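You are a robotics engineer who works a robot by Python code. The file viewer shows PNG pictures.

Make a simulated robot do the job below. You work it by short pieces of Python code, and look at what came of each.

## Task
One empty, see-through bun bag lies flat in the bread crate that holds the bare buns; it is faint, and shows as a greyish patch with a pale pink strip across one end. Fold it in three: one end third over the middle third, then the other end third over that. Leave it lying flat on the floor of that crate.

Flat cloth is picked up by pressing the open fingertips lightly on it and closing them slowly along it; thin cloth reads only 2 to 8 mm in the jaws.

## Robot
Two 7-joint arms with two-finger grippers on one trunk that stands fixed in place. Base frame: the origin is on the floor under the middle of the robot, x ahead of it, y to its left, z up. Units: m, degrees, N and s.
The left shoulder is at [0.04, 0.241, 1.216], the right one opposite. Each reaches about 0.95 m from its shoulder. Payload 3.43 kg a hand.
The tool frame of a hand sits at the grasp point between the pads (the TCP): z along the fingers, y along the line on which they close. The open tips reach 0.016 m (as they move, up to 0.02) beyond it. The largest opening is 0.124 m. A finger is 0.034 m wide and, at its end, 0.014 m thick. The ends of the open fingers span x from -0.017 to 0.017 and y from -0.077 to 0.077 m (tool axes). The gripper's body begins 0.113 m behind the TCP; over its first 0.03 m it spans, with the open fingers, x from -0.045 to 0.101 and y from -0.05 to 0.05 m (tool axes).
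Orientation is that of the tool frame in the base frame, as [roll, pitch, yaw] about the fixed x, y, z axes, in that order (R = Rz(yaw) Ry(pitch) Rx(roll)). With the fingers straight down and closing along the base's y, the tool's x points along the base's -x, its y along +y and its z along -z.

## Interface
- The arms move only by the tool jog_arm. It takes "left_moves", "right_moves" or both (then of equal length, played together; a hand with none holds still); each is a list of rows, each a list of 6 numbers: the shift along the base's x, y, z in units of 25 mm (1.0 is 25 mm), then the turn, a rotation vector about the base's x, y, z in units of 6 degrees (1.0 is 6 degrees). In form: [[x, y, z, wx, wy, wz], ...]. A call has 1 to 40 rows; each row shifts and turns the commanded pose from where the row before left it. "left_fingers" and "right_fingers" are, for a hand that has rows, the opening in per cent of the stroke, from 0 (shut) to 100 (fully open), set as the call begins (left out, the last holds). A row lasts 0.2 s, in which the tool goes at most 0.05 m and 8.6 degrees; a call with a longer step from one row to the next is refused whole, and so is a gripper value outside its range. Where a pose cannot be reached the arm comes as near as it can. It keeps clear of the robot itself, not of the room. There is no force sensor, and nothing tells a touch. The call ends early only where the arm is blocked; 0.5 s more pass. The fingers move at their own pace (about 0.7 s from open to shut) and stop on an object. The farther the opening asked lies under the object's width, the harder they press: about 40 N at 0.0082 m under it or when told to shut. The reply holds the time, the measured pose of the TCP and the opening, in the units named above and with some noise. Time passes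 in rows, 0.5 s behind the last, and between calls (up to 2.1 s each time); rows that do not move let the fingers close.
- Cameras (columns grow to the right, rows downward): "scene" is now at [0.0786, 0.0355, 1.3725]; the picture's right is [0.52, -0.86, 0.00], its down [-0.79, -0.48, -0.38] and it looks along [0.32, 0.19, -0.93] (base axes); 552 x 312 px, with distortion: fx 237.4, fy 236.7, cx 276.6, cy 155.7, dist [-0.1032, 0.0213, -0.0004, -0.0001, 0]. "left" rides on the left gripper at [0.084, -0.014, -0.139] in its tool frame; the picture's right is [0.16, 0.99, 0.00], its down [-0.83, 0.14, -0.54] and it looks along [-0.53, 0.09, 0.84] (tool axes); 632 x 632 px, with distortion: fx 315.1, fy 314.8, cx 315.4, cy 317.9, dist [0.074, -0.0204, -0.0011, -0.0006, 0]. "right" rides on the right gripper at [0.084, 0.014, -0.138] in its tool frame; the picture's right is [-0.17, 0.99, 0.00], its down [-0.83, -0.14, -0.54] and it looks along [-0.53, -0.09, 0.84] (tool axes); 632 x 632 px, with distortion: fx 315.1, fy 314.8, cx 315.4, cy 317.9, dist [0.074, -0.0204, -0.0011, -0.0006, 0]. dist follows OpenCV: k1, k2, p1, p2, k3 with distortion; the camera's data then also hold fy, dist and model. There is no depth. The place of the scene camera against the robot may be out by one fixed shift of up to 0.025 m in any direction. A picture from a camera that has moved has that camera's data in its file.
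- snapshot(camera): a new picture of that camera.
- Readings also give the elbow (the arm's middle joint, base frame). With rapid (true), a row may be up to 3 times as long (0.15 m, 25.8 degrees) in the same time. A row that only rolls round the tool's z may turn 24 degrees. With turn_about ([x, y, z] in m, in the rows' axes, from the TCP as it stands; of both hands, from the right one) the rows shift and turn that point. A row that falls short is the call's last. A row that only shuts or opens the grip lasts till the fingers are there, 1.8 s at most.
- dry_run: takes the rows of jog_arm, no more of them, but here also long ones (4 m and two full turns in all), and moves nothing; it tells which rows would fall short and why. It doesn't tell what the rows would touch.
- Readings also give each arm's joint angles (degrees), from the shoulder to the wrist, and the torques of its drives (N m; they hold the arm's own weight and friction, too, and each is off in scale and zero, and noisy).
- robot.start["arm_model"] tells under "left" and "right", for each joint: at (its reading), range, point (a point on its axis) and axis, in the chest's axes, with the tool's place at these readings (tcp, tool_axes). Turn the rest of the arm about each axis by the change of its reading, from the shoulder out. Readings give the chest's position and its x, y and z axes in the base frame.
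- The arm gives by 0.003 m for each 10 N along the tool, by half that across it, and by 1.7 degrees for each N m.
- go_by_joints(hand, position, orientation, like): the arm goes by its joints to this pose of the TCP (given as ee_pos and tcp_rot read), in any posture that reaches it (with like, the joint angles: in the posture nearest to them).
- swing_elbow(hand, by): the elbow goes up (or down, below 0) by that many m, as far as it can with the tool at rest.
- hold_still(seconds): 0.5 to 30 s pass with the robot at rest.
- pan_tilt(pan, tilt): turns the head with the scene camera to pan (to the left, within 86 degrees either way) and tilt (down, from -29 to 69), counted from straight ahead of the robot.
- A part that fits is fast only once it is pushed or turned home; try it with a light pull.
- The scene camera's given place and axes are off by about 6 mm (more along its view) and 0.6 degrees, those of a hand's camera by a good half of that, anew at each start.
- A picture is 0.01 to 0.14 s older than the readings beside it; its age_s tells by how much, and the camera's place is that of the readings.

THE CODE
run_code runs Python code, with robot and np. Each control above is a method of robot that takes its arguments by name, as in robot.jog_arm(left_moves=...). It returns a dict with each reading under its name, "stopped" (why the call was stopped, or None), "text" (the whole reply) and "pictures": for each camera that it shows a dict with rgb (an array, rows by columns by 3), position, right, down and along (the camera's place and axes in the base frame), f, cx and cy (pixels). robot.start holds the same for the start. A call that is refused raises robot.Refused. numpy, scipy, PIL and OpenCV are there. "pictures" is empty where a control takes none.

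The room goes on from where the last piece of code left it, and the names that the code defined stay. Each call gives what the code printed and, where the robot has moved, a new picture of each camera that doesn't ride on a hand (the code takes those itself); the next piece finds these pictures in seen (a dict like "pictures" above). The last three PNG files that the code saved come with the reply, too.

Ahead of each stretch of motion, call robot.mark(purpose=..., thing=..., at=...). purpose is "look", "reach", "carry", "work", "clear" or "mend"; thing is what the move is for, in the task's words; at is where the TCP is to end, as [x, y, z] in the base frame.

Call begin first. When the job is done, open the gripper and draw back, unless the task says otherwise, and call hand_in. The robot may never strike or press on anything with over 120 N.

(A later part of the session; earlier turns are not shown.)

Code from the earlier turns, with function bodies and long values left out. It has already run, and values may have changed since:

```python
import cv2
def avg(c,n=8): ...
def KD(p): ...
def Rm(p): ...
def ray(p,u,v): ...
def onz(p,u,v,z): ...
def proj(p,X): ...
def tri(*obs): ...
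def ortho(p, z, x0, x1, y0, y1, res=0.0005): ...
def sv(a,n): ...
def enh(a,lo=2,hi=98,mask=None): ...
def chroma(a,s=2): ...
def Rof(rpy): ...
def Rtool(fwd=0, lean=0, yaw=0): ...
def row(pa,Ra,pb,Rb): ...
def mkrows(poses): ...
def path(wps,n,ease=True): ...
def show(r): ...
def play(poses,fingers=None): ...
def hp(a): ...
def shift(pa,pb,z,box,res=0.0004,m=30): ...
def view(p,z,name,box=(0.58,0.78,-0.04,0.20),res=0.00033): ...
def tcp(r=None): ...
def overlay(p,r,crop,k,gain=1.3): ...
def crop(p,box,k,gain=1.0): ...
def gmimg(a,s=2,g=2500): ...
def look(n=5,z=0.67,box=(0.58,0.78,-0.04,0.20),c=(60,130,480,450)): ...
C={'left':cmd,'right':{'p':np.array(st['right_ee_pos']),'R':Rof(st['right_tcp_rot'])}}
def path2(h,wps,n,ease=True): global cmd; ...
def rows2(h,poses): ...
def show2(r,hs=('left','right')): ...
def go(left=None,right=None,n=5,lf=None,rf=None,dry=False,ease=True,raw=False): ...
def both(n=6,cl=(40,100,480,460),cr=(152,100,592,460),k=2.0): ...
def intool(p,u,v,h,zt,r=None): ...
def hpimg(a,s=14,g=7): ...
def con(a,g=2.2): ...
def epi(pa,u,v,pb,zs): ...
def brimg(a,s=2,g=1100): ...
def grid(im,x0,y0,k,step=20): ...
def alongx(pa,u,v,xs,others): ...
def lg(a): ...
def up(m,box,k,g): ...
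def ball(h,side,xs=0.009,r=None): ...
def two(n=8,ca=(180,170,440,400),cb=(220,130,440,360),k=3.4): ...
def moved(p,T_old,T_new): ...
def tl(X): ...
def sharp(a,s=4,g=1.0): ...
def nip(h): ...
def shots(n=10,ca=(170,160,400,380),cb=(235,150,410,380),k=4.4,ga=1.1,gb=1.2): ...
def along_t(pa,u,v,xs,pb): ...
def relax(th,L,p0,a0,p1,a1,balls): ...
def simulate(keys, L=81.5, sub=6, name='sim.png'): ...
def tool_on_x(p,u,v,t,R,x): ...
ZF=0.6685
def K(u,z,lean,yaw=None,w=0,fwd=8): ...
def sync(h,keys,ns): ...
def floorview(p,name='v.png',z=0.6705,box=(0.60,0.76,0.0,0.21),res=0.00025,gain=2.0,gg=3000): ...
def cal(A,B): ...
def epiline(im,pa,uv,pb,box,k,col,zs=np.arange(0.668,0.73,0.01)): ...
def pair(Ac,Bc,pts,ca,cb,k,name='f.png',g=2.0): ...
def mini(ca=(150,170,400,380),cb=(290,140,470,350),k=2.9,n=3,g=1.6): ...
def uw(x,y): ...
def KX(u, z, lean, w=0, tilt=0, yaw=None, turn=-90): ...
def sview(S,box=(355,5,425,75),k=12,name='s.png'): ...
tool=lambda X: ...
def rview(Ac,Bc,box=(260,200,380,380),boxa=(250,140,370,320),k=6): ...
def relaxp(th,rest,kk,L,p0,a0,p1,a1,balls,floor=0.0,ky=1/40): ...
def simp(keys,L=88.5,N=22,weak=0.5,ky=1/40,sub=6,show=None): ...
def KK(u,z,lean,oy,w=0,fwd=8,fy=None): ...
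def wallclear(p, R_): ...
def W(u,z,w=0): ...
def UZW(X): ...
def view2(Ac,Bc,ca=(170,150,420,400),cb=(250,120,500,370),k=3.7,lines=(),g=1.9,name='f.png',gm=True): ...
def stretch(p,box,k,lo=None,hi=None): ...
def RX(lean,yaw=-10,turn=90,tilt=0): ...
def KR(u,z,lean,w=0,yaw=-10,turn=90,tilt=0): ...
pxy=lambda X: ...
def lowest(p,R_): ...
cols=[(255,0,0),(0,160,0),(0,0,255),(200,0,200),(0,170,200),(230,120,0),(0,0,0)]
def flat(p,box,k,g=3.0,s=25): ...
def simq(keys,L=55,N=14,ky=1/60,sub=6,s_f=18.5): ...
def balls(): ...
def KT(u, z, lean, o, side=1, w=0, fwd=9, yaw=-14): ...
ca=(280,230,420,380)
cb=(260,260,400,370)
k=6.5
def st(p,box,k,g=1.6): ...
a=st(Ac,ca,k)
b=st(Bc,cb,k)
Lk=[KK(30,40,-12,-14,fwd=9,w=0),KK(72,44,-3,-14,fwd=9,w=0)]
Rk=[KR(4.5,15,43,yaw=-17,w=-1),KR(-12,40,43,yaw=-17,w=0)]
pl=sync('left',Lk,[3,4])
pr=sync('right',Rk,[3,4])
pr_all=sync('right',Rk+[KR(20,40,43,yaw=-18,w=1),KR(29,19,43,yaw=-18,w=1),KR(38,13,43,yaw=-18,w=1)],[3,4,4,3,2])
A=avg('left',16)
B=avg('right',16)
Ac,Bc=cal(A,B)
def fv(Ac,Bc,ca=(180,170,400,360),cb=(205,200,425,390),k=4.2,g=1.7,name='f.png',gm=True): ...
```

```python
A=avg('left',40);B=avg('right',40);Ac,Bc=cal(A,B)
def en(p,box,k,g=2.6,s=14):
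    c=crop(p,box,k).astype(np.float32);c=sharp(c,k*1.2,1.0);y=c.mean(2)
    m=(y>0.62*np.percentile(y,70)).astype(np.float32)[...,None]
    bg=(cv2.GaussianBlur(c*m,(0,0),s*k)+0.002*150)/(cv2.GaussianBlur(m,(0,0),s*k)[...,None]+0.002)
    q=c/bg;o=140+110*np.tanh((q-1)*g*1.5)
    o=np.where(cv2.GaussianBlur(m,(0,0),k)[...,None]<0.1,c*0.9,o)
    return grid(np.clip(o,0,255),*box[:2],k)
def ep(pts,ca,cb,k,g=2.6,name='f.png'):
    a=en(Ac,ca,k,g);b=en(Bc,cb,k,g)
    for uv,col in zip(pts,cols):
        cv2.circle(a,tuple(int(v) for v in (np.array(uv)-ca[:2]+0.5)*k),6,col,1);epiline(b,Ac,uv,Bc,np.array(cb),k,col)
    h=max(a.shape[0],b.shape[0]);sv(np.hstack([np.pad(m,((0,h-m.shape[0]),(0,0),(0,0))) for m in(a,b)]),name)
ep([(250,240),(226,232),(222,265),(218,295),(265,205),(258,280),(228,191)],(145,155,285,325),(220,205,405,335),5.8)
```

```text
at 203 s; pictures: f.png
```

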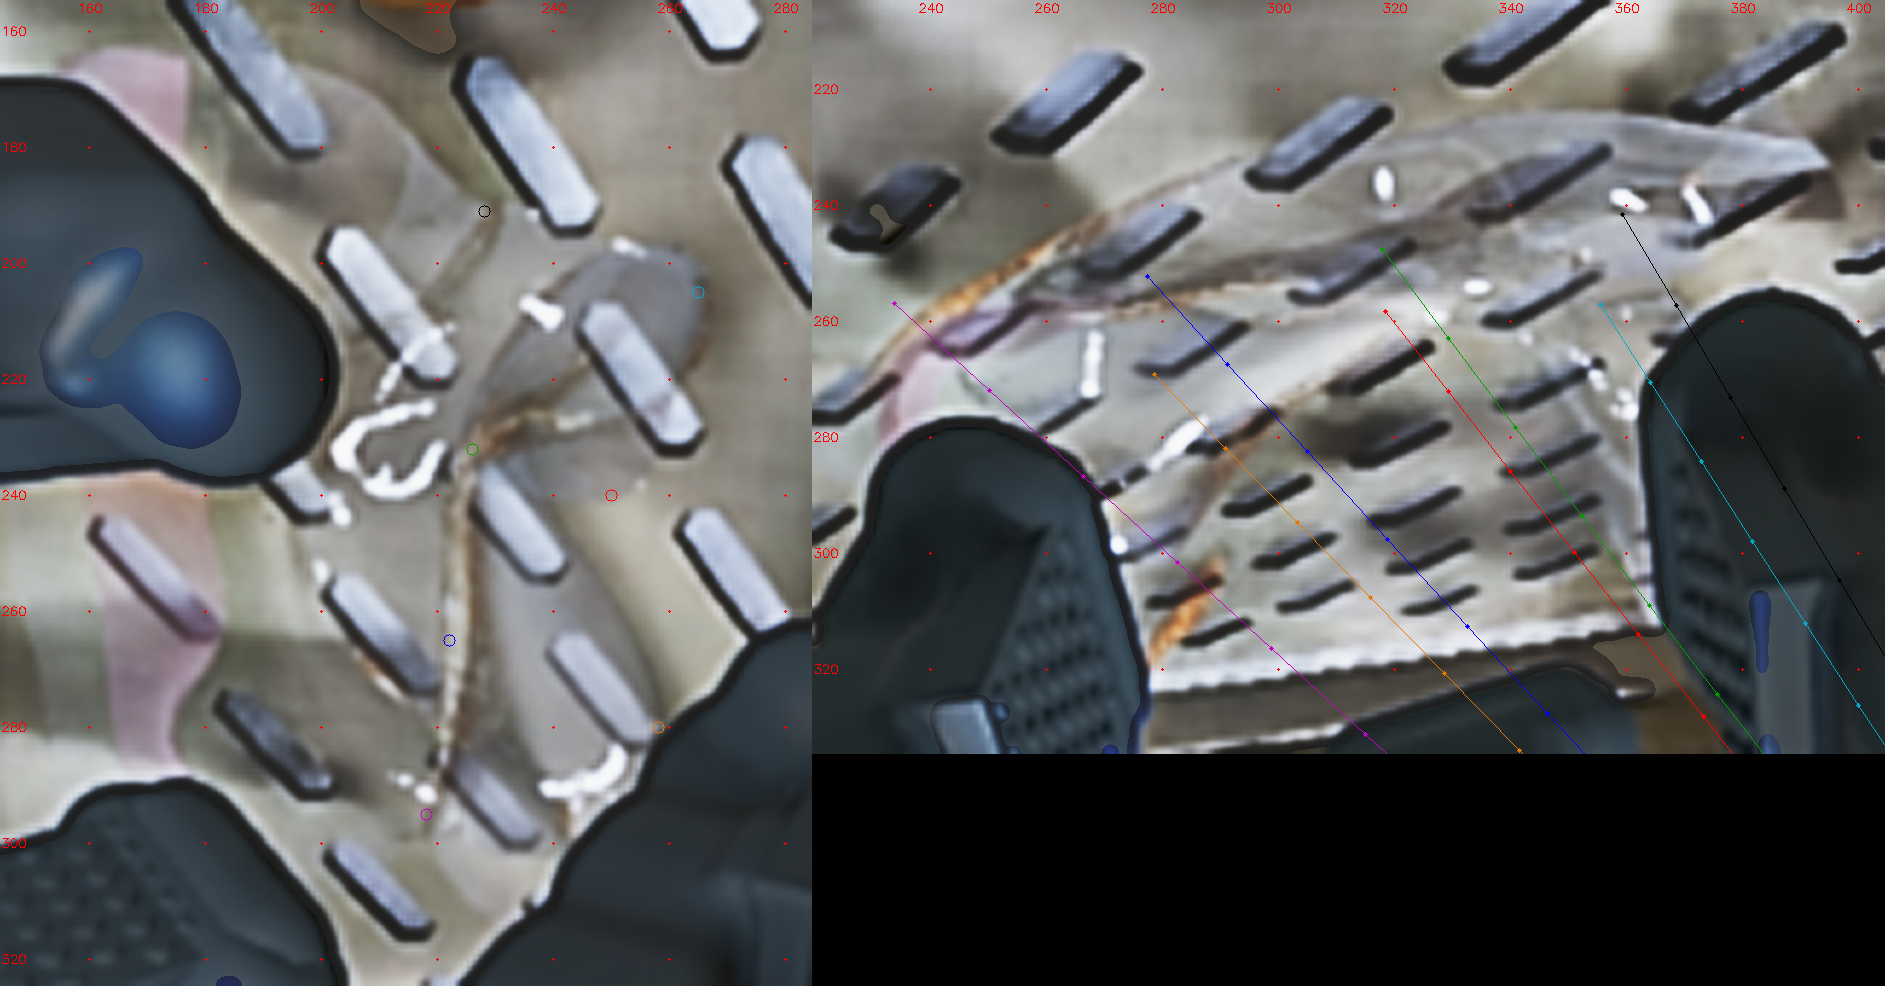

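```python
for n_,a_,b_ in [('near corner',(250,240),(362,313)),('edge c',(226,232),(328,260)),('edge c2',(226,232),(353,290)),('edge f',(222,265),(299,276)),('edge f2',(218,295),(286,305)),('far corner',(228,311),(278,322)),('strip near',(170,163),(394,240)),('strip far',(170,287),(233,282))]:
    X,e=tri((Ac,*a_),(Bc,*b_));print(n_,UZW(X),e)
for n_,a_ in [('heel near',(265,205)),('heel c',(240,243)),('heel f',(258,280)),('notch',(228,191)),('seam',(214,178)),('lip',(196,250)),('lip f',(212,273)),('flapbase',(233,212)),('strip c',(172,245))]:
    print(n_,[UZW(onz(Ac,*a_,ZF+z/1000)).tolist() for z in(2,12,22)])
```

```text
near corner [ 30.3  39.  -24.5] [array([ 0. , -0.4]), array([-0.2,  0.1])]
edge c [ 8.6  7.8 -8.8] [array([-0. , -0.4]), array([-0.3,  0.2])]
edge c2 [ 15.1  27.9 -20.7] [array([-0.1, -1.7]), array([-1. ,  0.8])]
edge f [ 7.7 15.2 10.1] [array([ 0., -0.]), array([ 0., -0.])]
edge f2 [10.  31.8 20.6] [array([-0. ,  0.1]), array([ 0.1, -0.1])]
far corner [17.5 38.7 27.6] [array([-0.5,  2.5]), array([ 1.6, -1.9])]
strip near [-15.2  14.9 -45.1] [array([-1. , -3.8]), array([-2.9,  1.5])]
strip far [-24.9  22.9  35.3] [array([-1.7,  7.6]), array([ 6.6, -6.9])]
heel near [[29.8, 2.0, -27.0], [31.7, 12.0, -31.4], [33.6, 22.0, -35.8]]
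heel c [[15.2, 2.0, 0.3], [18.0, 12.0, -5.6], [20.7, 22.0, -11.5]]
heel f [[27.3, 2.0, 26.0], [29.4, 12.0, 18.6], [31.4, 22.0, 11.3]]
notch [[8.9, 2.0, -30.6], [12.0, 12.0, -34.7], [15.1, 22.0, -38.9]]
seam [[1.6, 2.0, -36.0], [5.1, 12.0, -39.8], [8.6, 22.0, -43.7]]
lip [[-13.0, 2.0, 11.7], [-8.7, 12.0, 5.1], [-4.3, 22.0, -1.4]]
lip f [[-3.9, 2.0, 27.4], [-0.1, 12.0, 19.9], [3.7, 22.0, 12.5]]
flapbase [[11.3, 2.0, -19.0], [14.3, 12.0, -23.8], [17.3, 22.0, -28.6]]
strip c [[-28.0, 2.0, 11.5], [-22.8, 12.0, 4.9], [-17.6, 22.0, -1.6]]
at 203 s; pictures: none, as the robot has not moved
```

```python
box=(185,175,295,320);k=8.5
A=avg('left',60);Ac,Bc=cal(A,B)
c=crop(Ac,box,k).astype(np.float32)
a=grid(np.clip((sharp(c,k*1.2,1.0)-np.percentile(c,55))*3+140,0,255),*box[:2],k)
g=grid(gmimg(c,4,5000),*box[:2],k)
for u in(-10,0,10,20,30,40):
    for w in(-45,-30,-15,0,15,30,45):
        q=tuple(int(v) for v in (proj(Ac,W(u,1,w))-box[:2]+0.5)*k);cv2.circle(g,q,3,(0,200,0),-1)
        if w in(-45,0,30): cv2.putText(g,'%d,%d'%(u,w),(q[0]+5,q[1]+4),0,0.45,(0,255,0),1)
sv(np.hstack([a,g]),'f.png')
```

```text
at 203 s; pictures: f.png
```

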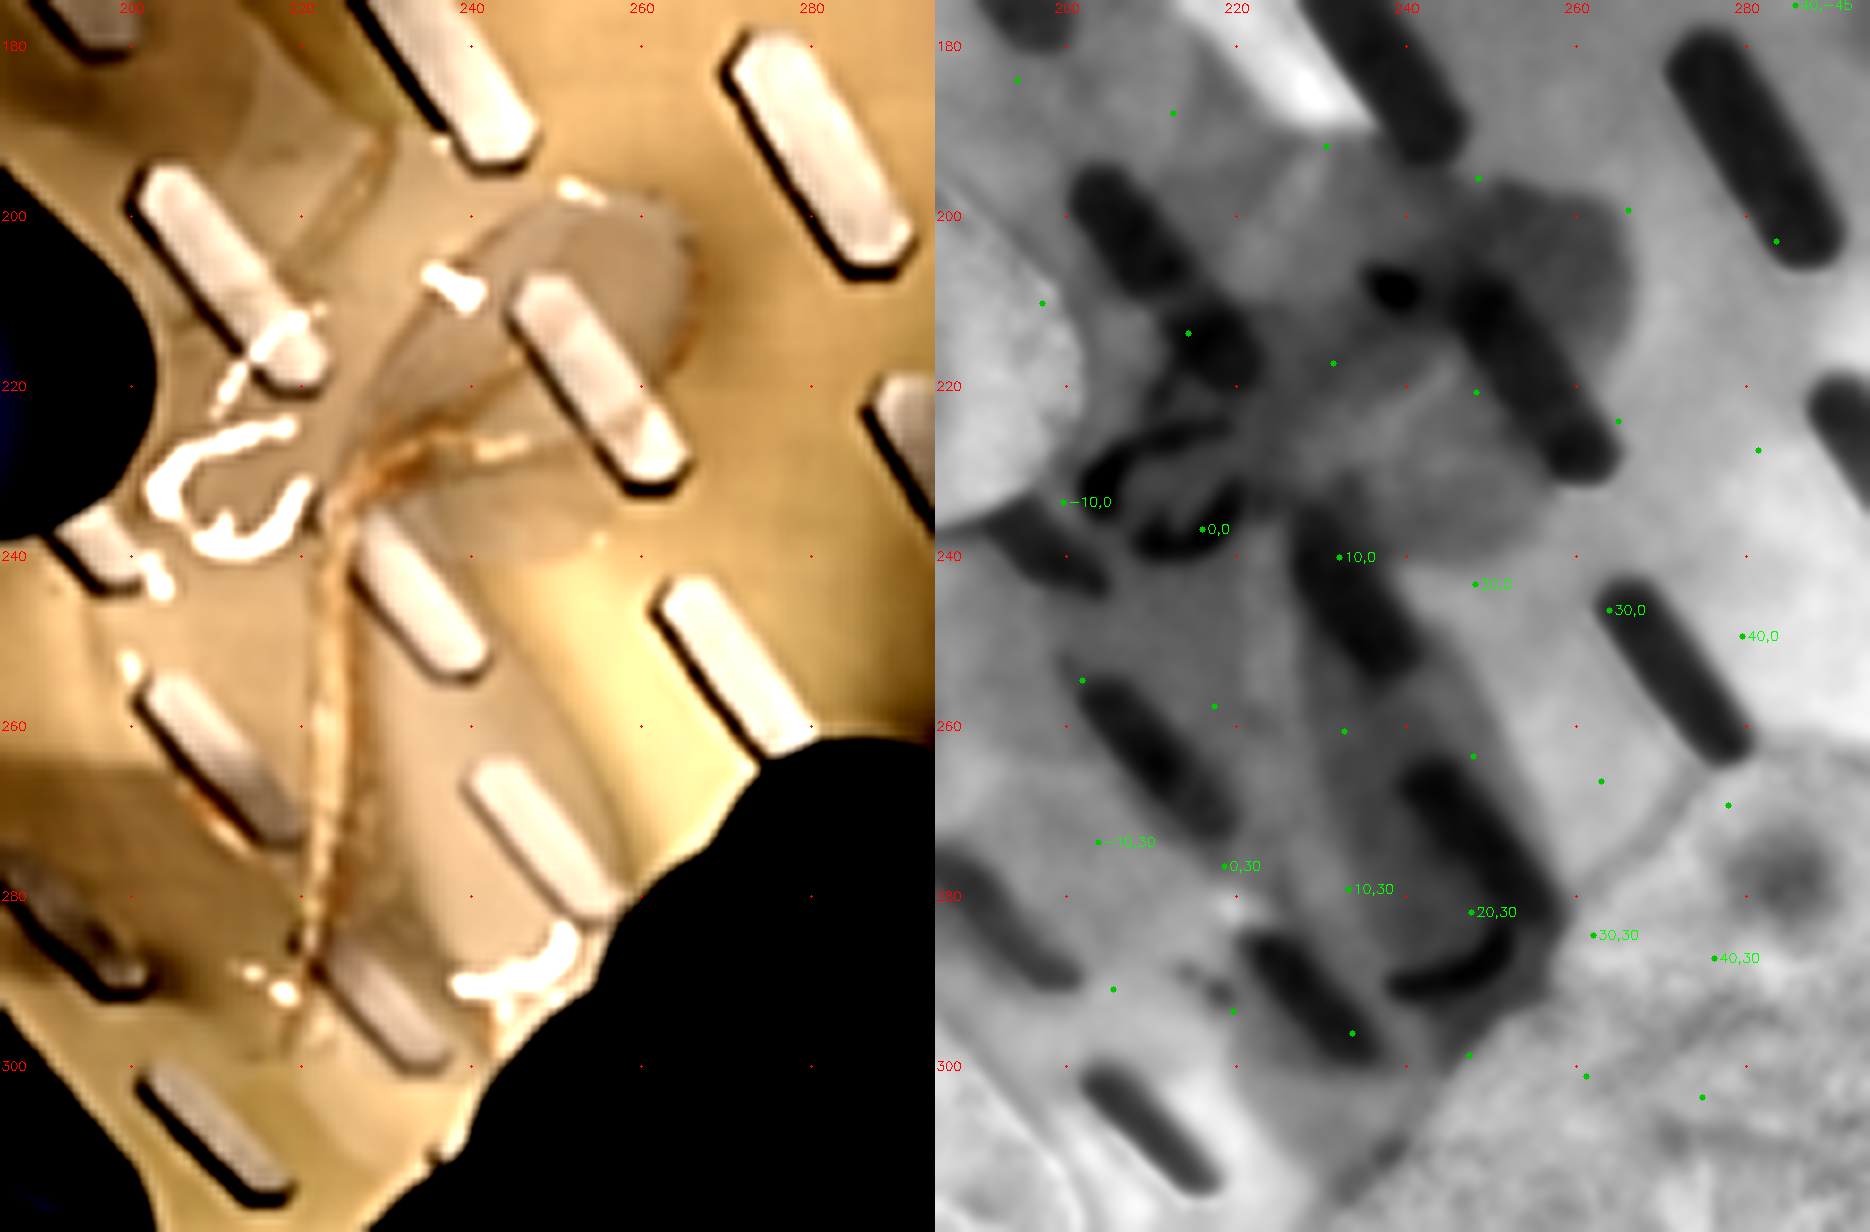

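```python
B=avg('right',80);Ac,Bc=cal(A,B)
box=(255,215,385,335);k=7
c=crop(Bc,box,k).astype(np.float32)
a=grid(np.clip((sharp(c,k*1.2,0.8)-np.percentile(c,60,axis=(0,1)))*3.2+140,0,255),*box[:2],k)
l=lg(cv2.GaussianBlur(c,(0,0),5));br=l[...,2]-l[...,0]*0.3-l[...,1]*0.7
g=grid(np.dstack([np.clip(128+(br-np.median(br))*1300,0,255)]*3),*box[:2],k)
for u in(-10,10,30):
    for w in(-30,-15,0,15,30):
        q=tuple(int(v) for v in (proj(Bc,W(u,1,w))-box[:2]+0.5)*k);cv2.circle(g,q,3,(0,200,0),-1)
        if w in(-30,0,30): cv2.putText(g,'%d,%d'%(u,w),(q[0]+5,q[1]+4),0,0.45,(0,255,0),1)
for z in(10,20,30):
    q=tuple(int(v) for v in (proj(Bc,W(10,z,0))-box[:2]+0.5)*k);cv2.circle(g,q,3,(255,0,0),-1);cv2.putText(g,'z%d'%z,(q[0]+5,q[1]+4),0,0.45,(255,0,0),1)
sv(np.hstack([a,g]),'f.png')
S=avg('scene',60);sv(grid(con(sharp(crop(S,(330,65,385,115),16),12),2.2),330,65,16),'s.png')
```

```text
at 203 s; pictures: f.png, s.png
```

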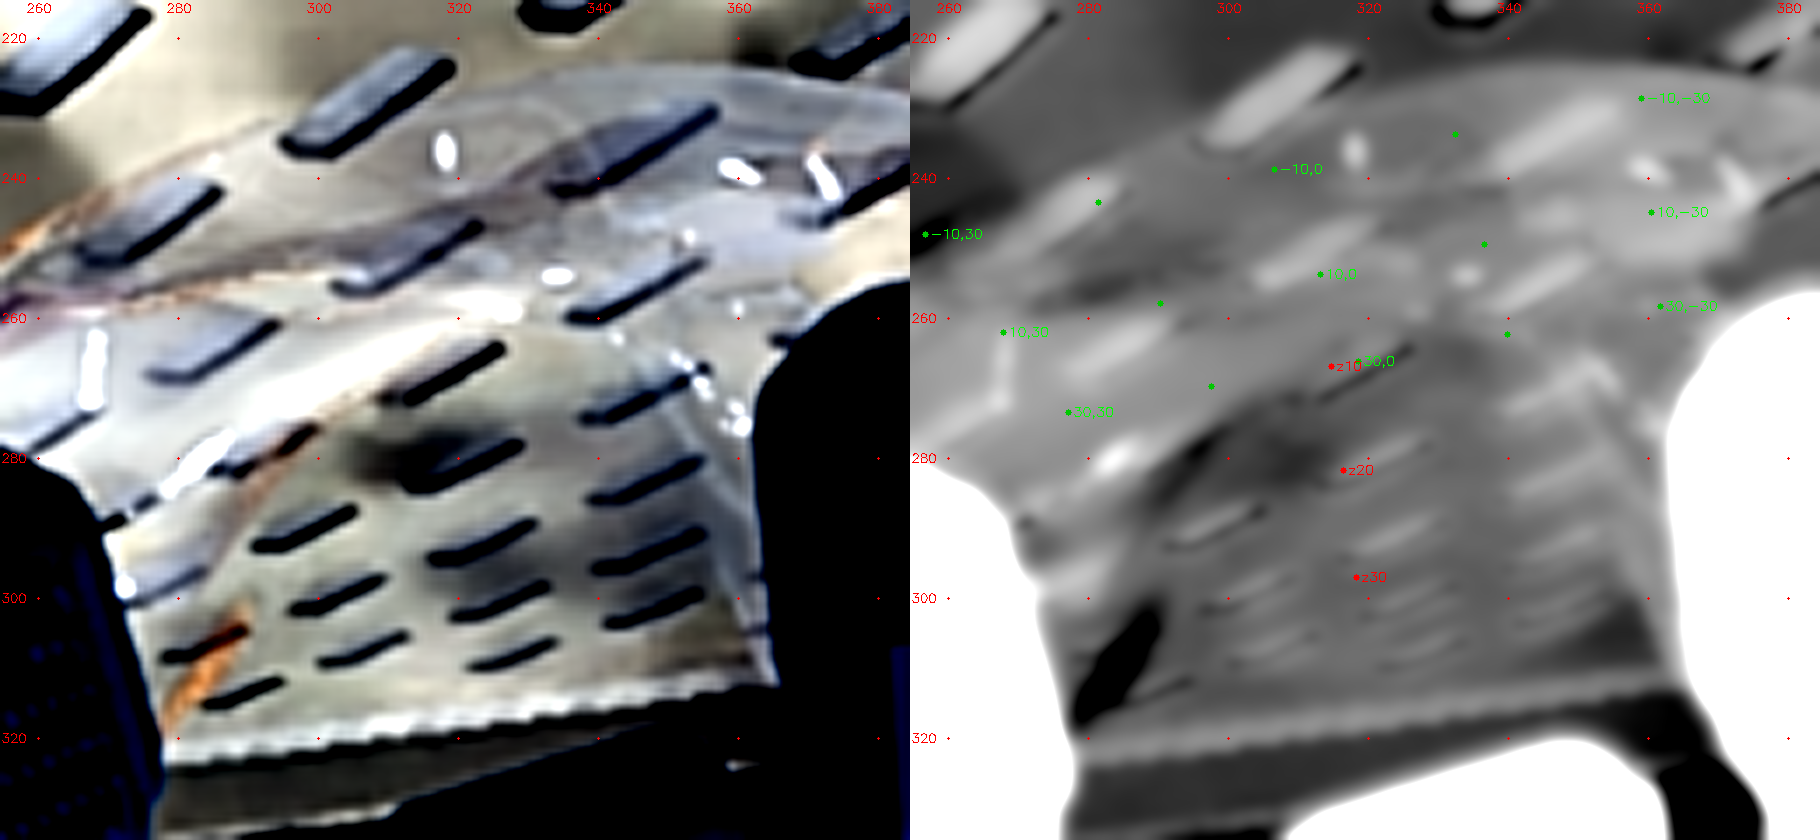

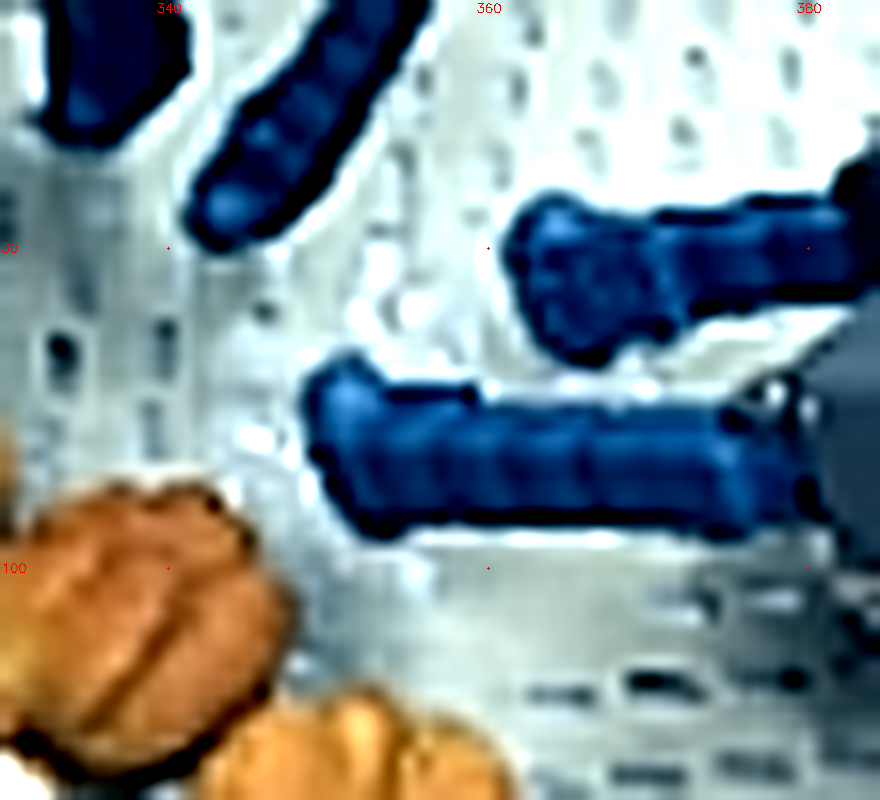

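```python
pin=KR(1.5,13,43,yaw=-17,w=0)
Rk=[KR(-3,25,43,yaw=-17,w=0),pin,pin,pin]
Lk=[KK(50,46,-2,-14,fwd=8,w=1),KK(24,43,0,-14,fwd=8,w=2),KK(20.5,28,0,-14,fwd=7,w=2),KK(20.5,10.5,0,-14,fwd=7,w=2)]
ns=[3,3,2,4]
pl=sync('left',Lk,ns);pr=sync('right',Rk,ns)
t=go(left=pl,right=pr,raw=True,dry=True);assert 'every row is in reach' in t
robot.mark(purpose='mend',thing='bunched plain end of the bun bag',at=pl[-1][0].round(3).tolist())
go(left=pl,right=pr,raw=True,lf=25)
A=avg('left',16);B=avg('right',16);Ac,Bc=cal(A,B)
fv(Ac,Bc,ca=(220,200,420,400),cb=(215,215,415,415),k=4.6);balls()
```

```text
every row is in reach
t 206.2 stopped None
  left [0.684, 0.0744, 0.69] err mm [ 1.2 -1.3  2.1] rot err [-0.1  0.1  0.1] open 0.0304 tau [25.71, -1.7, 4.75, 4.95] q [60.0, -1.6, -66.1, 26.8, 75.8, -79.0, 36.1] elb [0.3626, 0.2025, 1.0446]
  right [0.6752, 0.0521, 0.6918] err mm [-0.4  0.5  3.7] rot err [ 0.4 -0.1 -0.1] open 0.0495 tau [19.83, -1.9, 1.92, 4.63] q [51.0, -0.8, -50.8, 28.0, 98.0, -57.2, -57.2] elb [0.3374, -0.2127, 0.9998]
left [[-5.0, 11.5, -5.5], [-5.0, 13.7, 12.4], [44.0, 11.4, -5.6], [44.0, 13.6, 12.3]]
right [[-6.4, 10.6, 33.2], [6.6, 22.9, 33.9], [-2.7, 10.6, -34.8], [10.3, 22.9, -34.1]]
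at 206 s; pictures: scene, f.png
```

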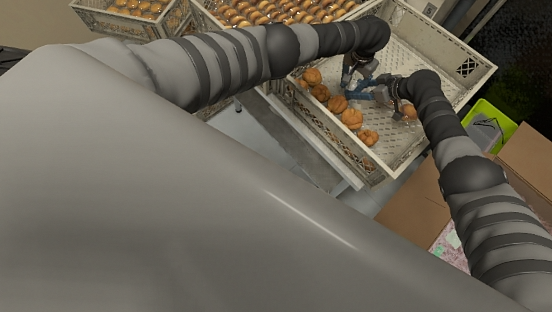

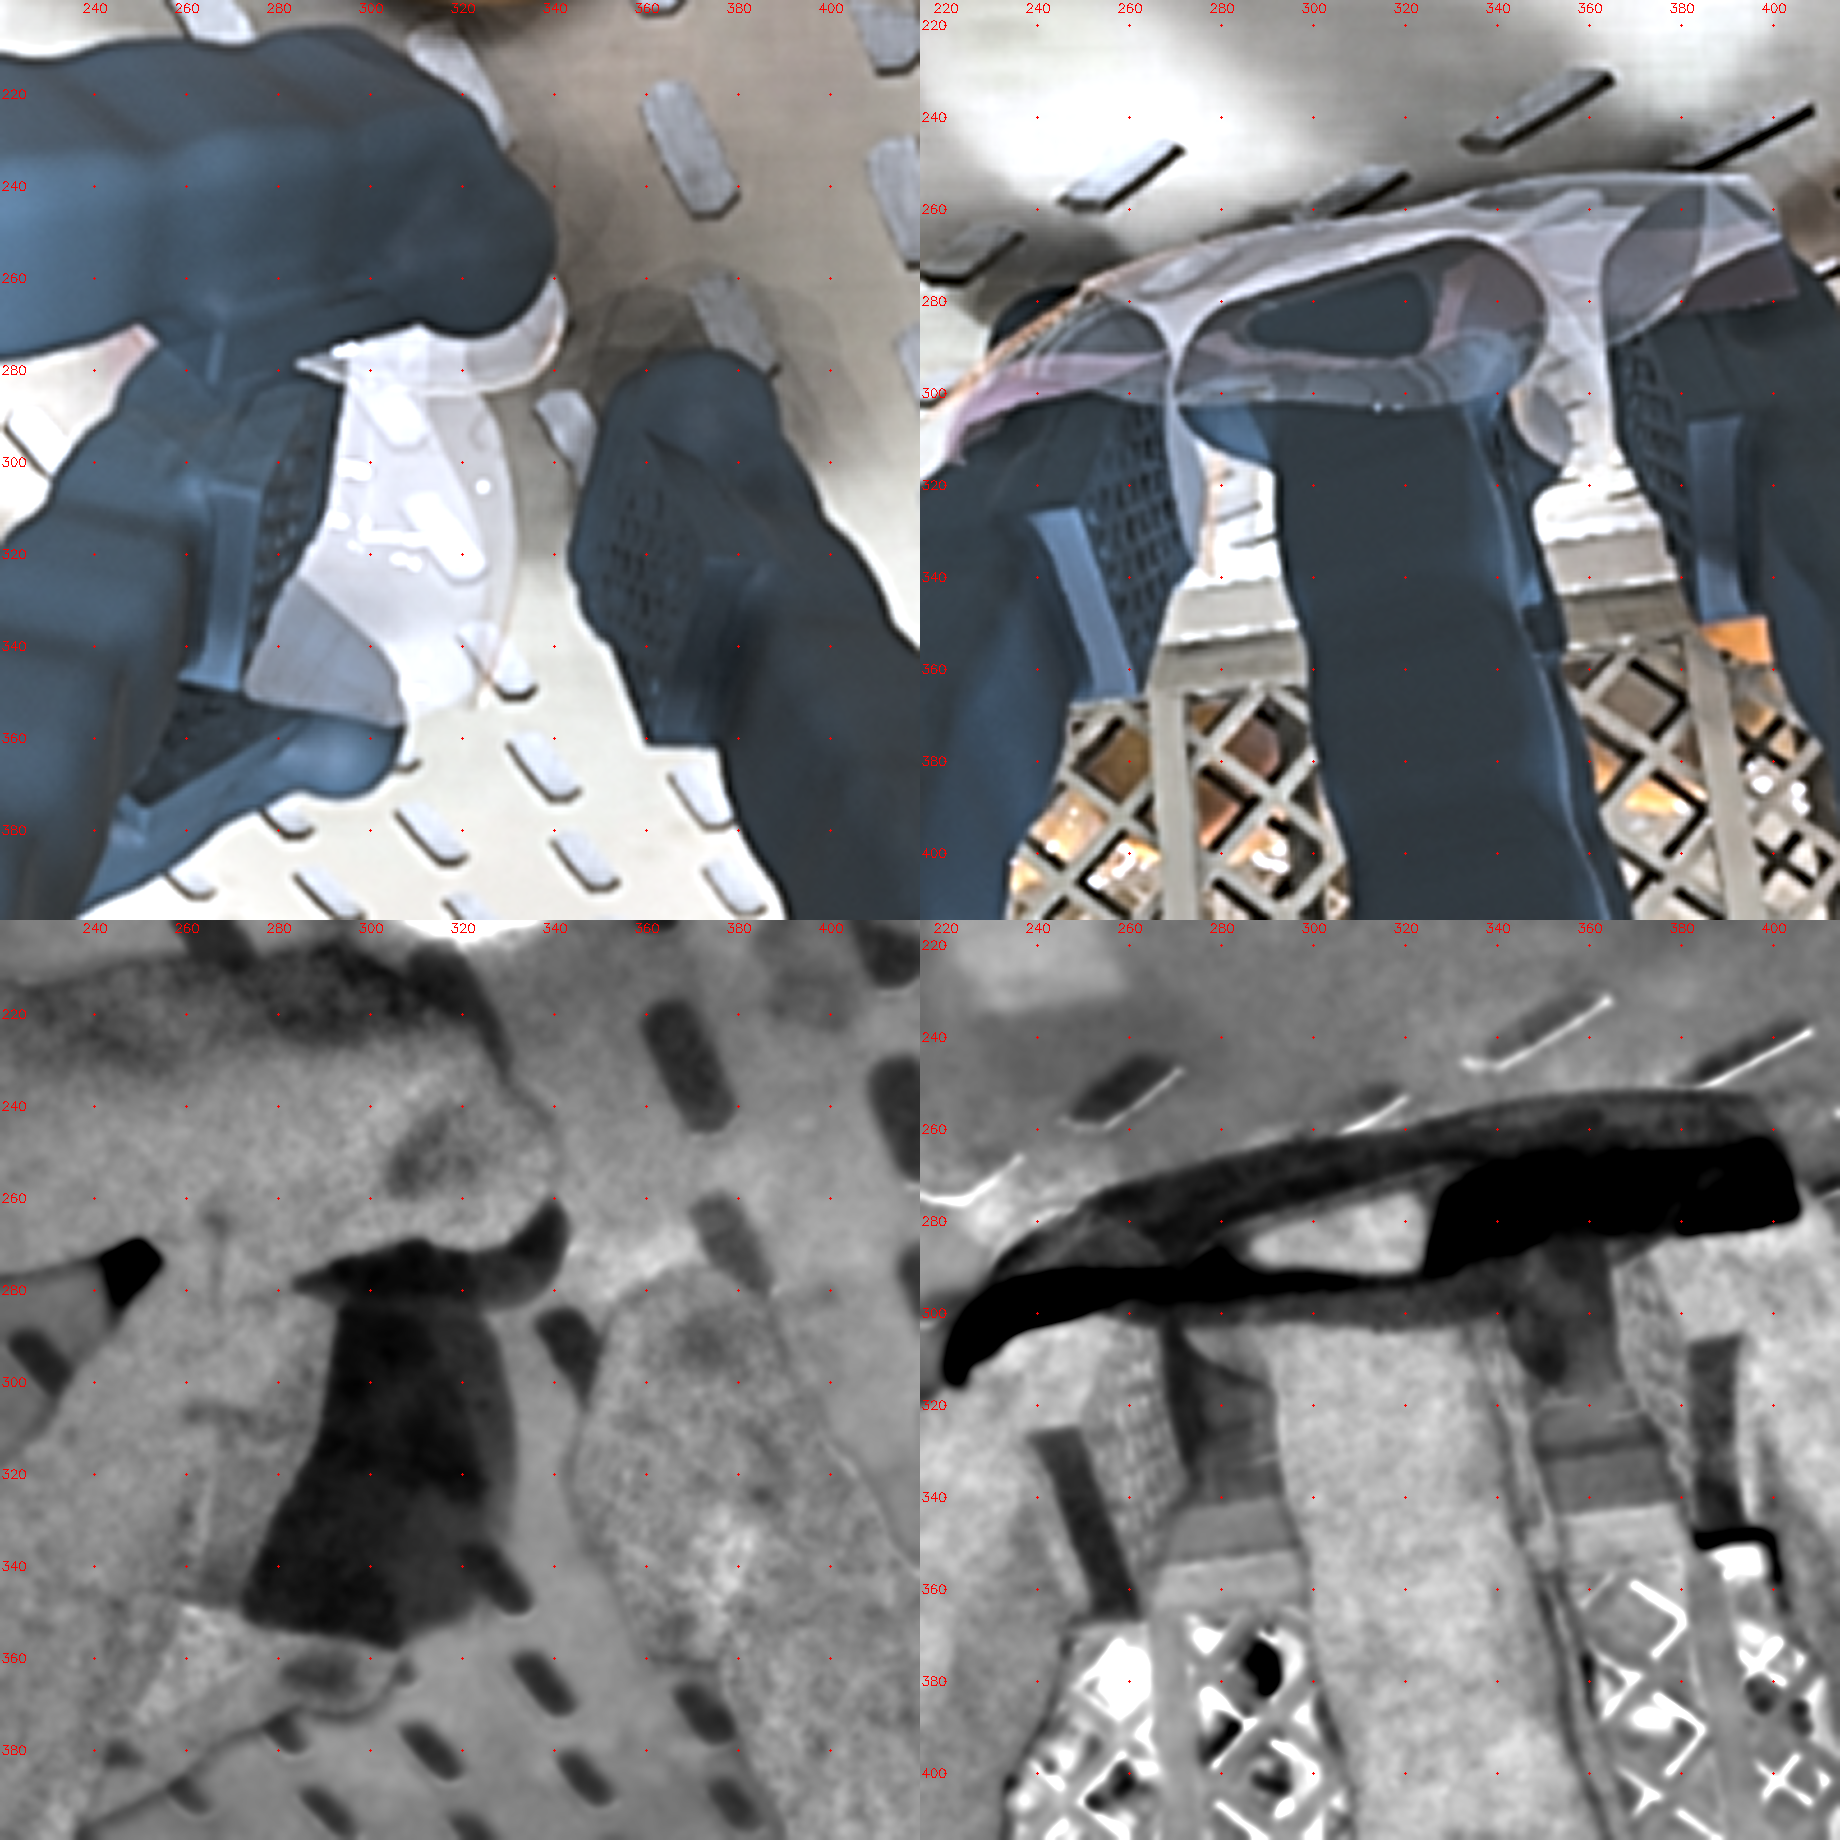

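```python
A=avg('left',30);B=avg('right',30);Ac,Bc=cal(A,B)
for n_,a_ in [('near corner',(284,279)),('near edge',(325,284)),('near heel',(343,265)),('heel',(324,287)),('heel c',(332,312)),('heel f',(324,353)),('far corner',(272,350)),('far edge',(305,357))]:
    print(n_,[UZW(onz(Ac,*a_,ZF+z/1000)).tolist() for z in(2,12,22,32)])
ca=(255,240,365,380);cb=(245,245,385,365);k=7.2
def st(p,box,k,g=1.5):
    c=crop(p,box,k);s=sharp(c.astype(np.float32),k*1.3,1.2);s=255*(np.clip(s,0,300)/255)**0.75
    m=np.percentile(s.mean(2),80);return grid(np.clip(np.where(s>m-50,185+(s-m)*g,(185-50*g)*s/(m-50)),0,255),*box[:2],k)
a=st(Ac,ca,k);b=st(Bc,cb,k)
for uv,col in zip([(284,279),(325,284),(343,265),(332,312),(324,353),(272,350),(305,357)],cols):
    cv2.circle(a,tuple(int(v) for v in (np.array(uv)-ca[:2]+0.5)*k),6,col,1);epiline(b,Ac,uv,Bc,np.array(cb),k,col)
sv(np.hstack([a,np.pad(b,((0,a.shape[0]-b.shape[0]),(0,0),(0,0)))]),'f.png')
```

```text
near corner [[-2.4, 2.0, -3.4], [-1.9, 12.0, -9.9], [-1.4, 22.0, -16.5], [-0.9, 32.0, -23.0]]
near edge [[20.0, 2.0, -4.2], [19.0, 12.0, -10.7], [17.9, 22.0, -17.2], [16.9, 32.0, -23.7]]
near heel [[27.2, 2.0, -17.5], [25.7, 12.0, -23.1], [24.1, 22.0, -28.6], [22.6, 32.0, -34.2]]
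heel [[19.8, 2.0, -2.2], [18.8, 12.0, -8.8], [17.7, 22.0, -15.4], [16.7, 32.0, -22.1]]
heel c [[27.5, 2.0, 14.4], [25.9, 12.0, 6.6], [24.3, 22.0, -1.2], [22.8, 32.0, -9.0]]
heel f [[28.8, 2.0, 49.1], [27.1, 12.0, 39.0], [25.5, 22.0, 28.8], [23.8, 32.0, 18.6]]
far corner [[-5.1, 2.0, 52.6], [-4.5, 12.0, 42.2], [-3.8, 22.0, 31.8], [-3.1, 32.0, 21.4]]
far edge [[17.0, 2.0, 55.2], [16.1, 12.0, 44.6], [15.3, 22.0, 34.0], [14.5, 32.0, 23.5]]
at 206 s; pictures: f.png
```

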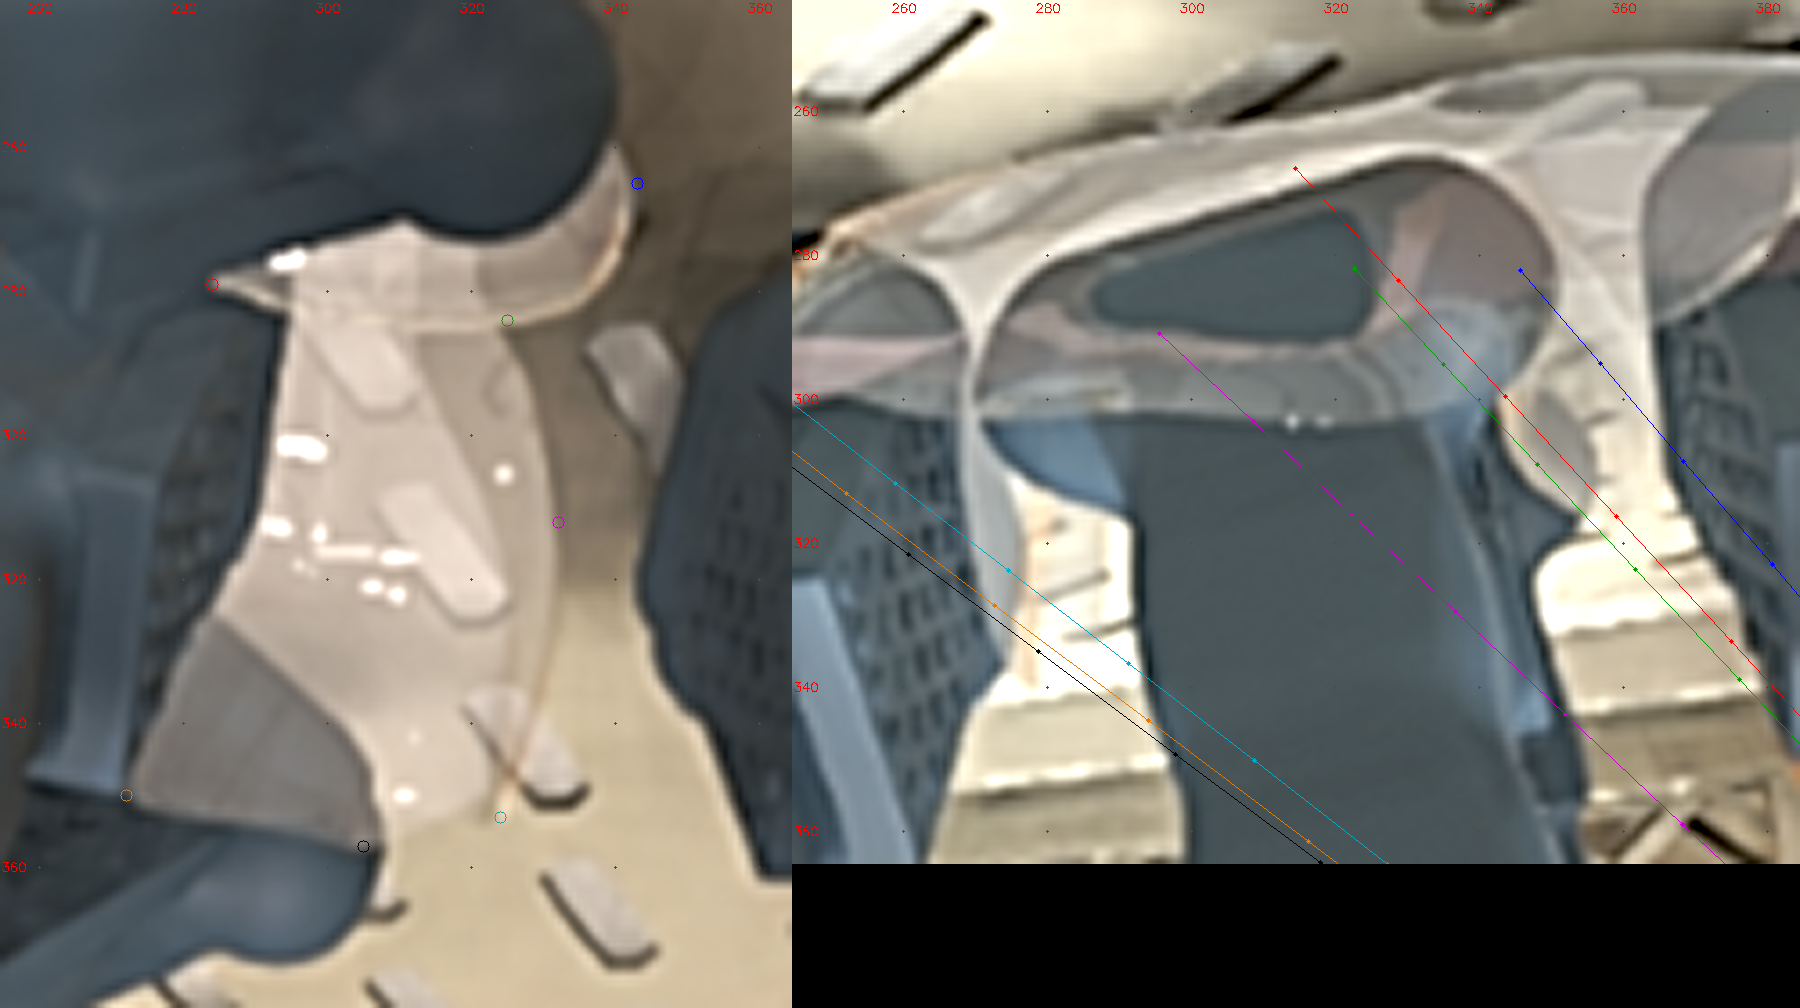

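```python
Lk=[KK(21,26,0,-14,fwd=7,w=1),KK(30,48,-1,-14,fwd=8,w=0.5),KK(72,46,-1,-14,fwd=9,w=0)]
Rk=[KR(1.5,14,43,yaw=-17,w=0),KR(-8,28,43,yaw=-17,w=0),KR(-22,42,43,yaw=-17,w=0)]
ns=[3,3,4];pl=sync('left',Lk,ns);pr=sync('right',Rk,ns)
print([wallclear(*a_)[0] for a_ in pl])
robot.mark(purpose='clear',thing='bun bag, first end third',at=pl[-1][0].round(3).tolist())
go(left=pl,right=pr,raw=True)
A=avg('left',40);B=avg('right',40);Ac,Bc=cal(A,B)
ep([],(135,155,285,325),(215,195,410,335),5.5);balls()
```

```text
[71, 71, 71, 69, 66, 63, 57, 48, 37, 25]
t 209.0 stopped None
  left [0.6945, 0.1267, 0.7241] err mm [1.4 0.3 0.7] rot err [0.1 0.3 0. ] open 0.0304 tau [27.34, 0.97, 6.88, 5.36] q [59.8, 9.9, -65.7, 42.7, 79.7, -84.3, 40.2] elb [0.3639, 0.2756, 1.0438]
  right [0.6686, 0.0279, 0.7162] err mm [-1.3 -0.9 -0.9] rot err [-0.1 -0.1 -0.2] open 0.0495 tau [22.72, -1.19, 5.25, 5.78] q [49.5, 7.9, -56.0, 44.0, 97.9, -58.8, -46.1] elb [0.3273, -0.2652, 0.9899]
left [[48.2, 45.8, -7.6], [48.2, 48.5, 10.2], [97.1, 44.9, -7.7], [97.2, 47.6, 10.1]]
right [[-31.7, 35.1, 32.6], [-18.5, 47.3, 33.4], [-27.8, 34.9, -35.3], [-14.7, 47.1, -34.6]]
at 209 s; pictures: scene, f.png
```

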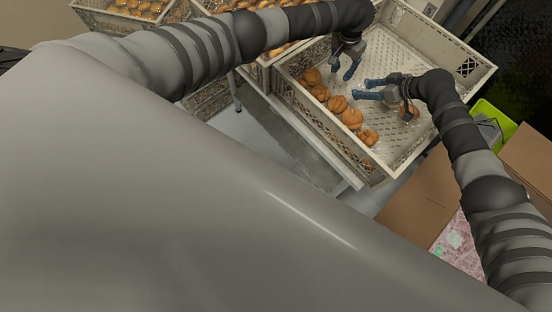

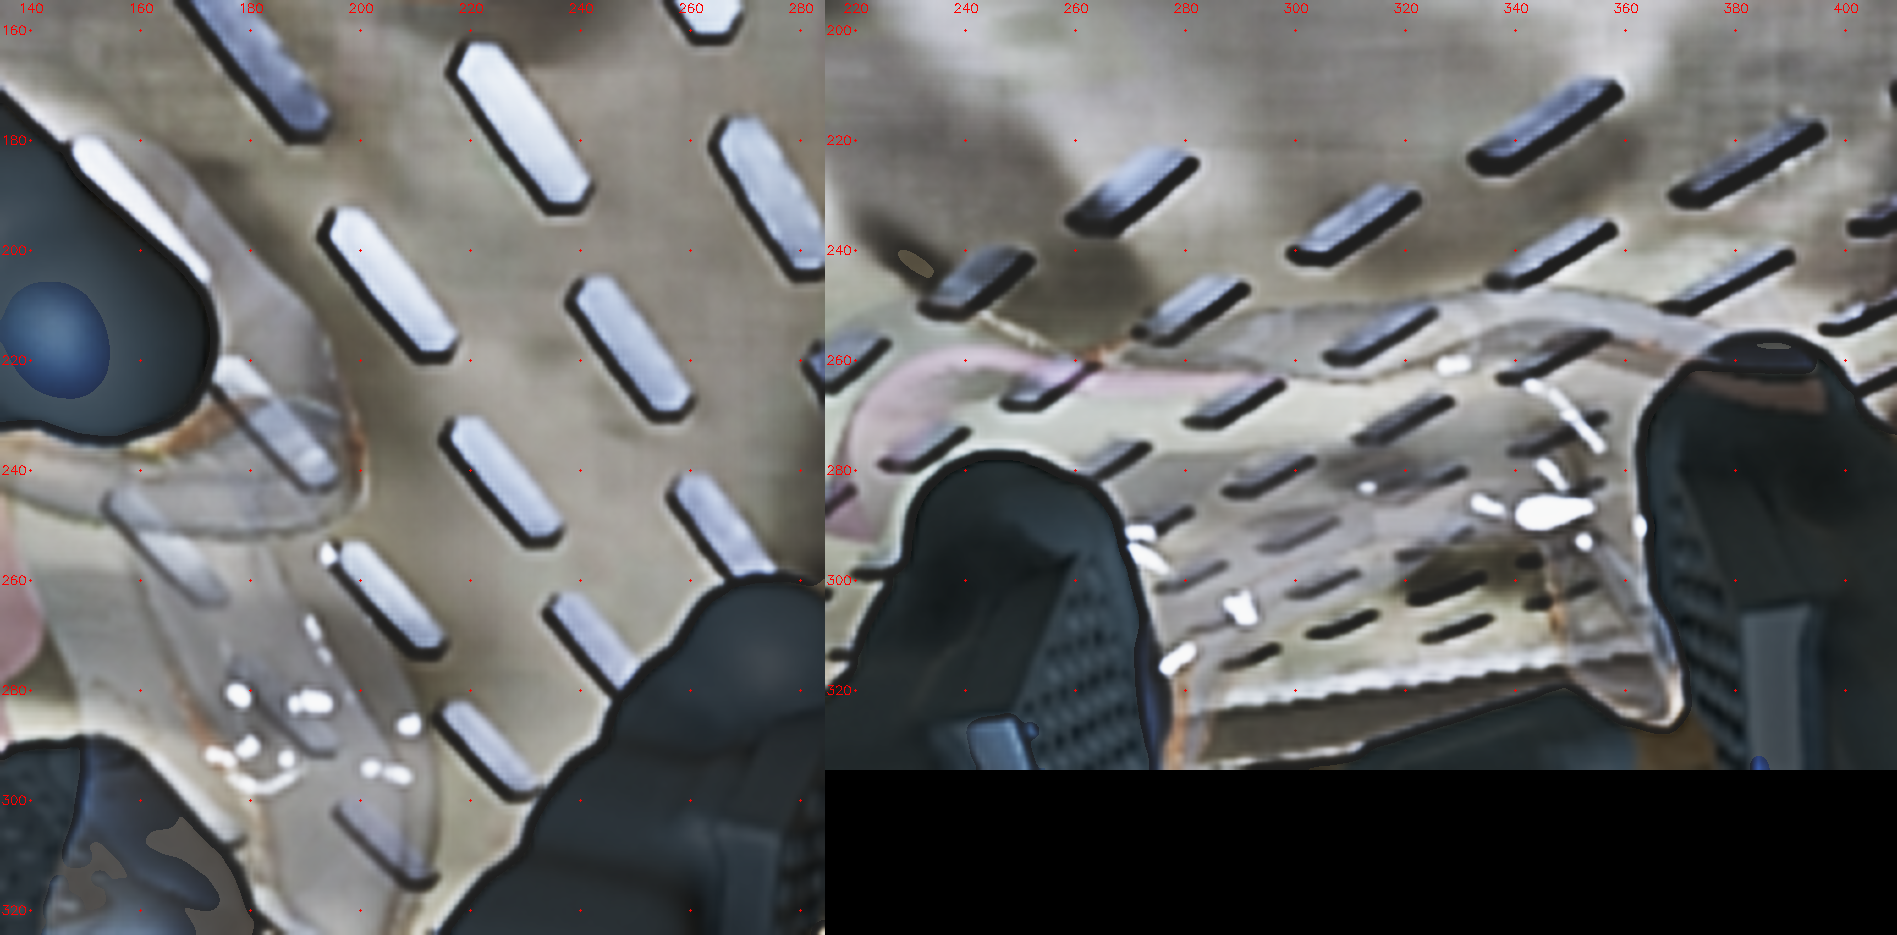

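```python
ep([],(70,150,260,350),(190,220,420,370),4.6)
sv(np.hstack([A['rgb'],B['rgb']]),'b.png')
fv(Ac,Bc,ca=(60,150,260,350),cb=(195,210,425,380),k=4.3,name='f0.png')
```

```text
at 209 s; pictures: f.png, b.png, f0.png
```

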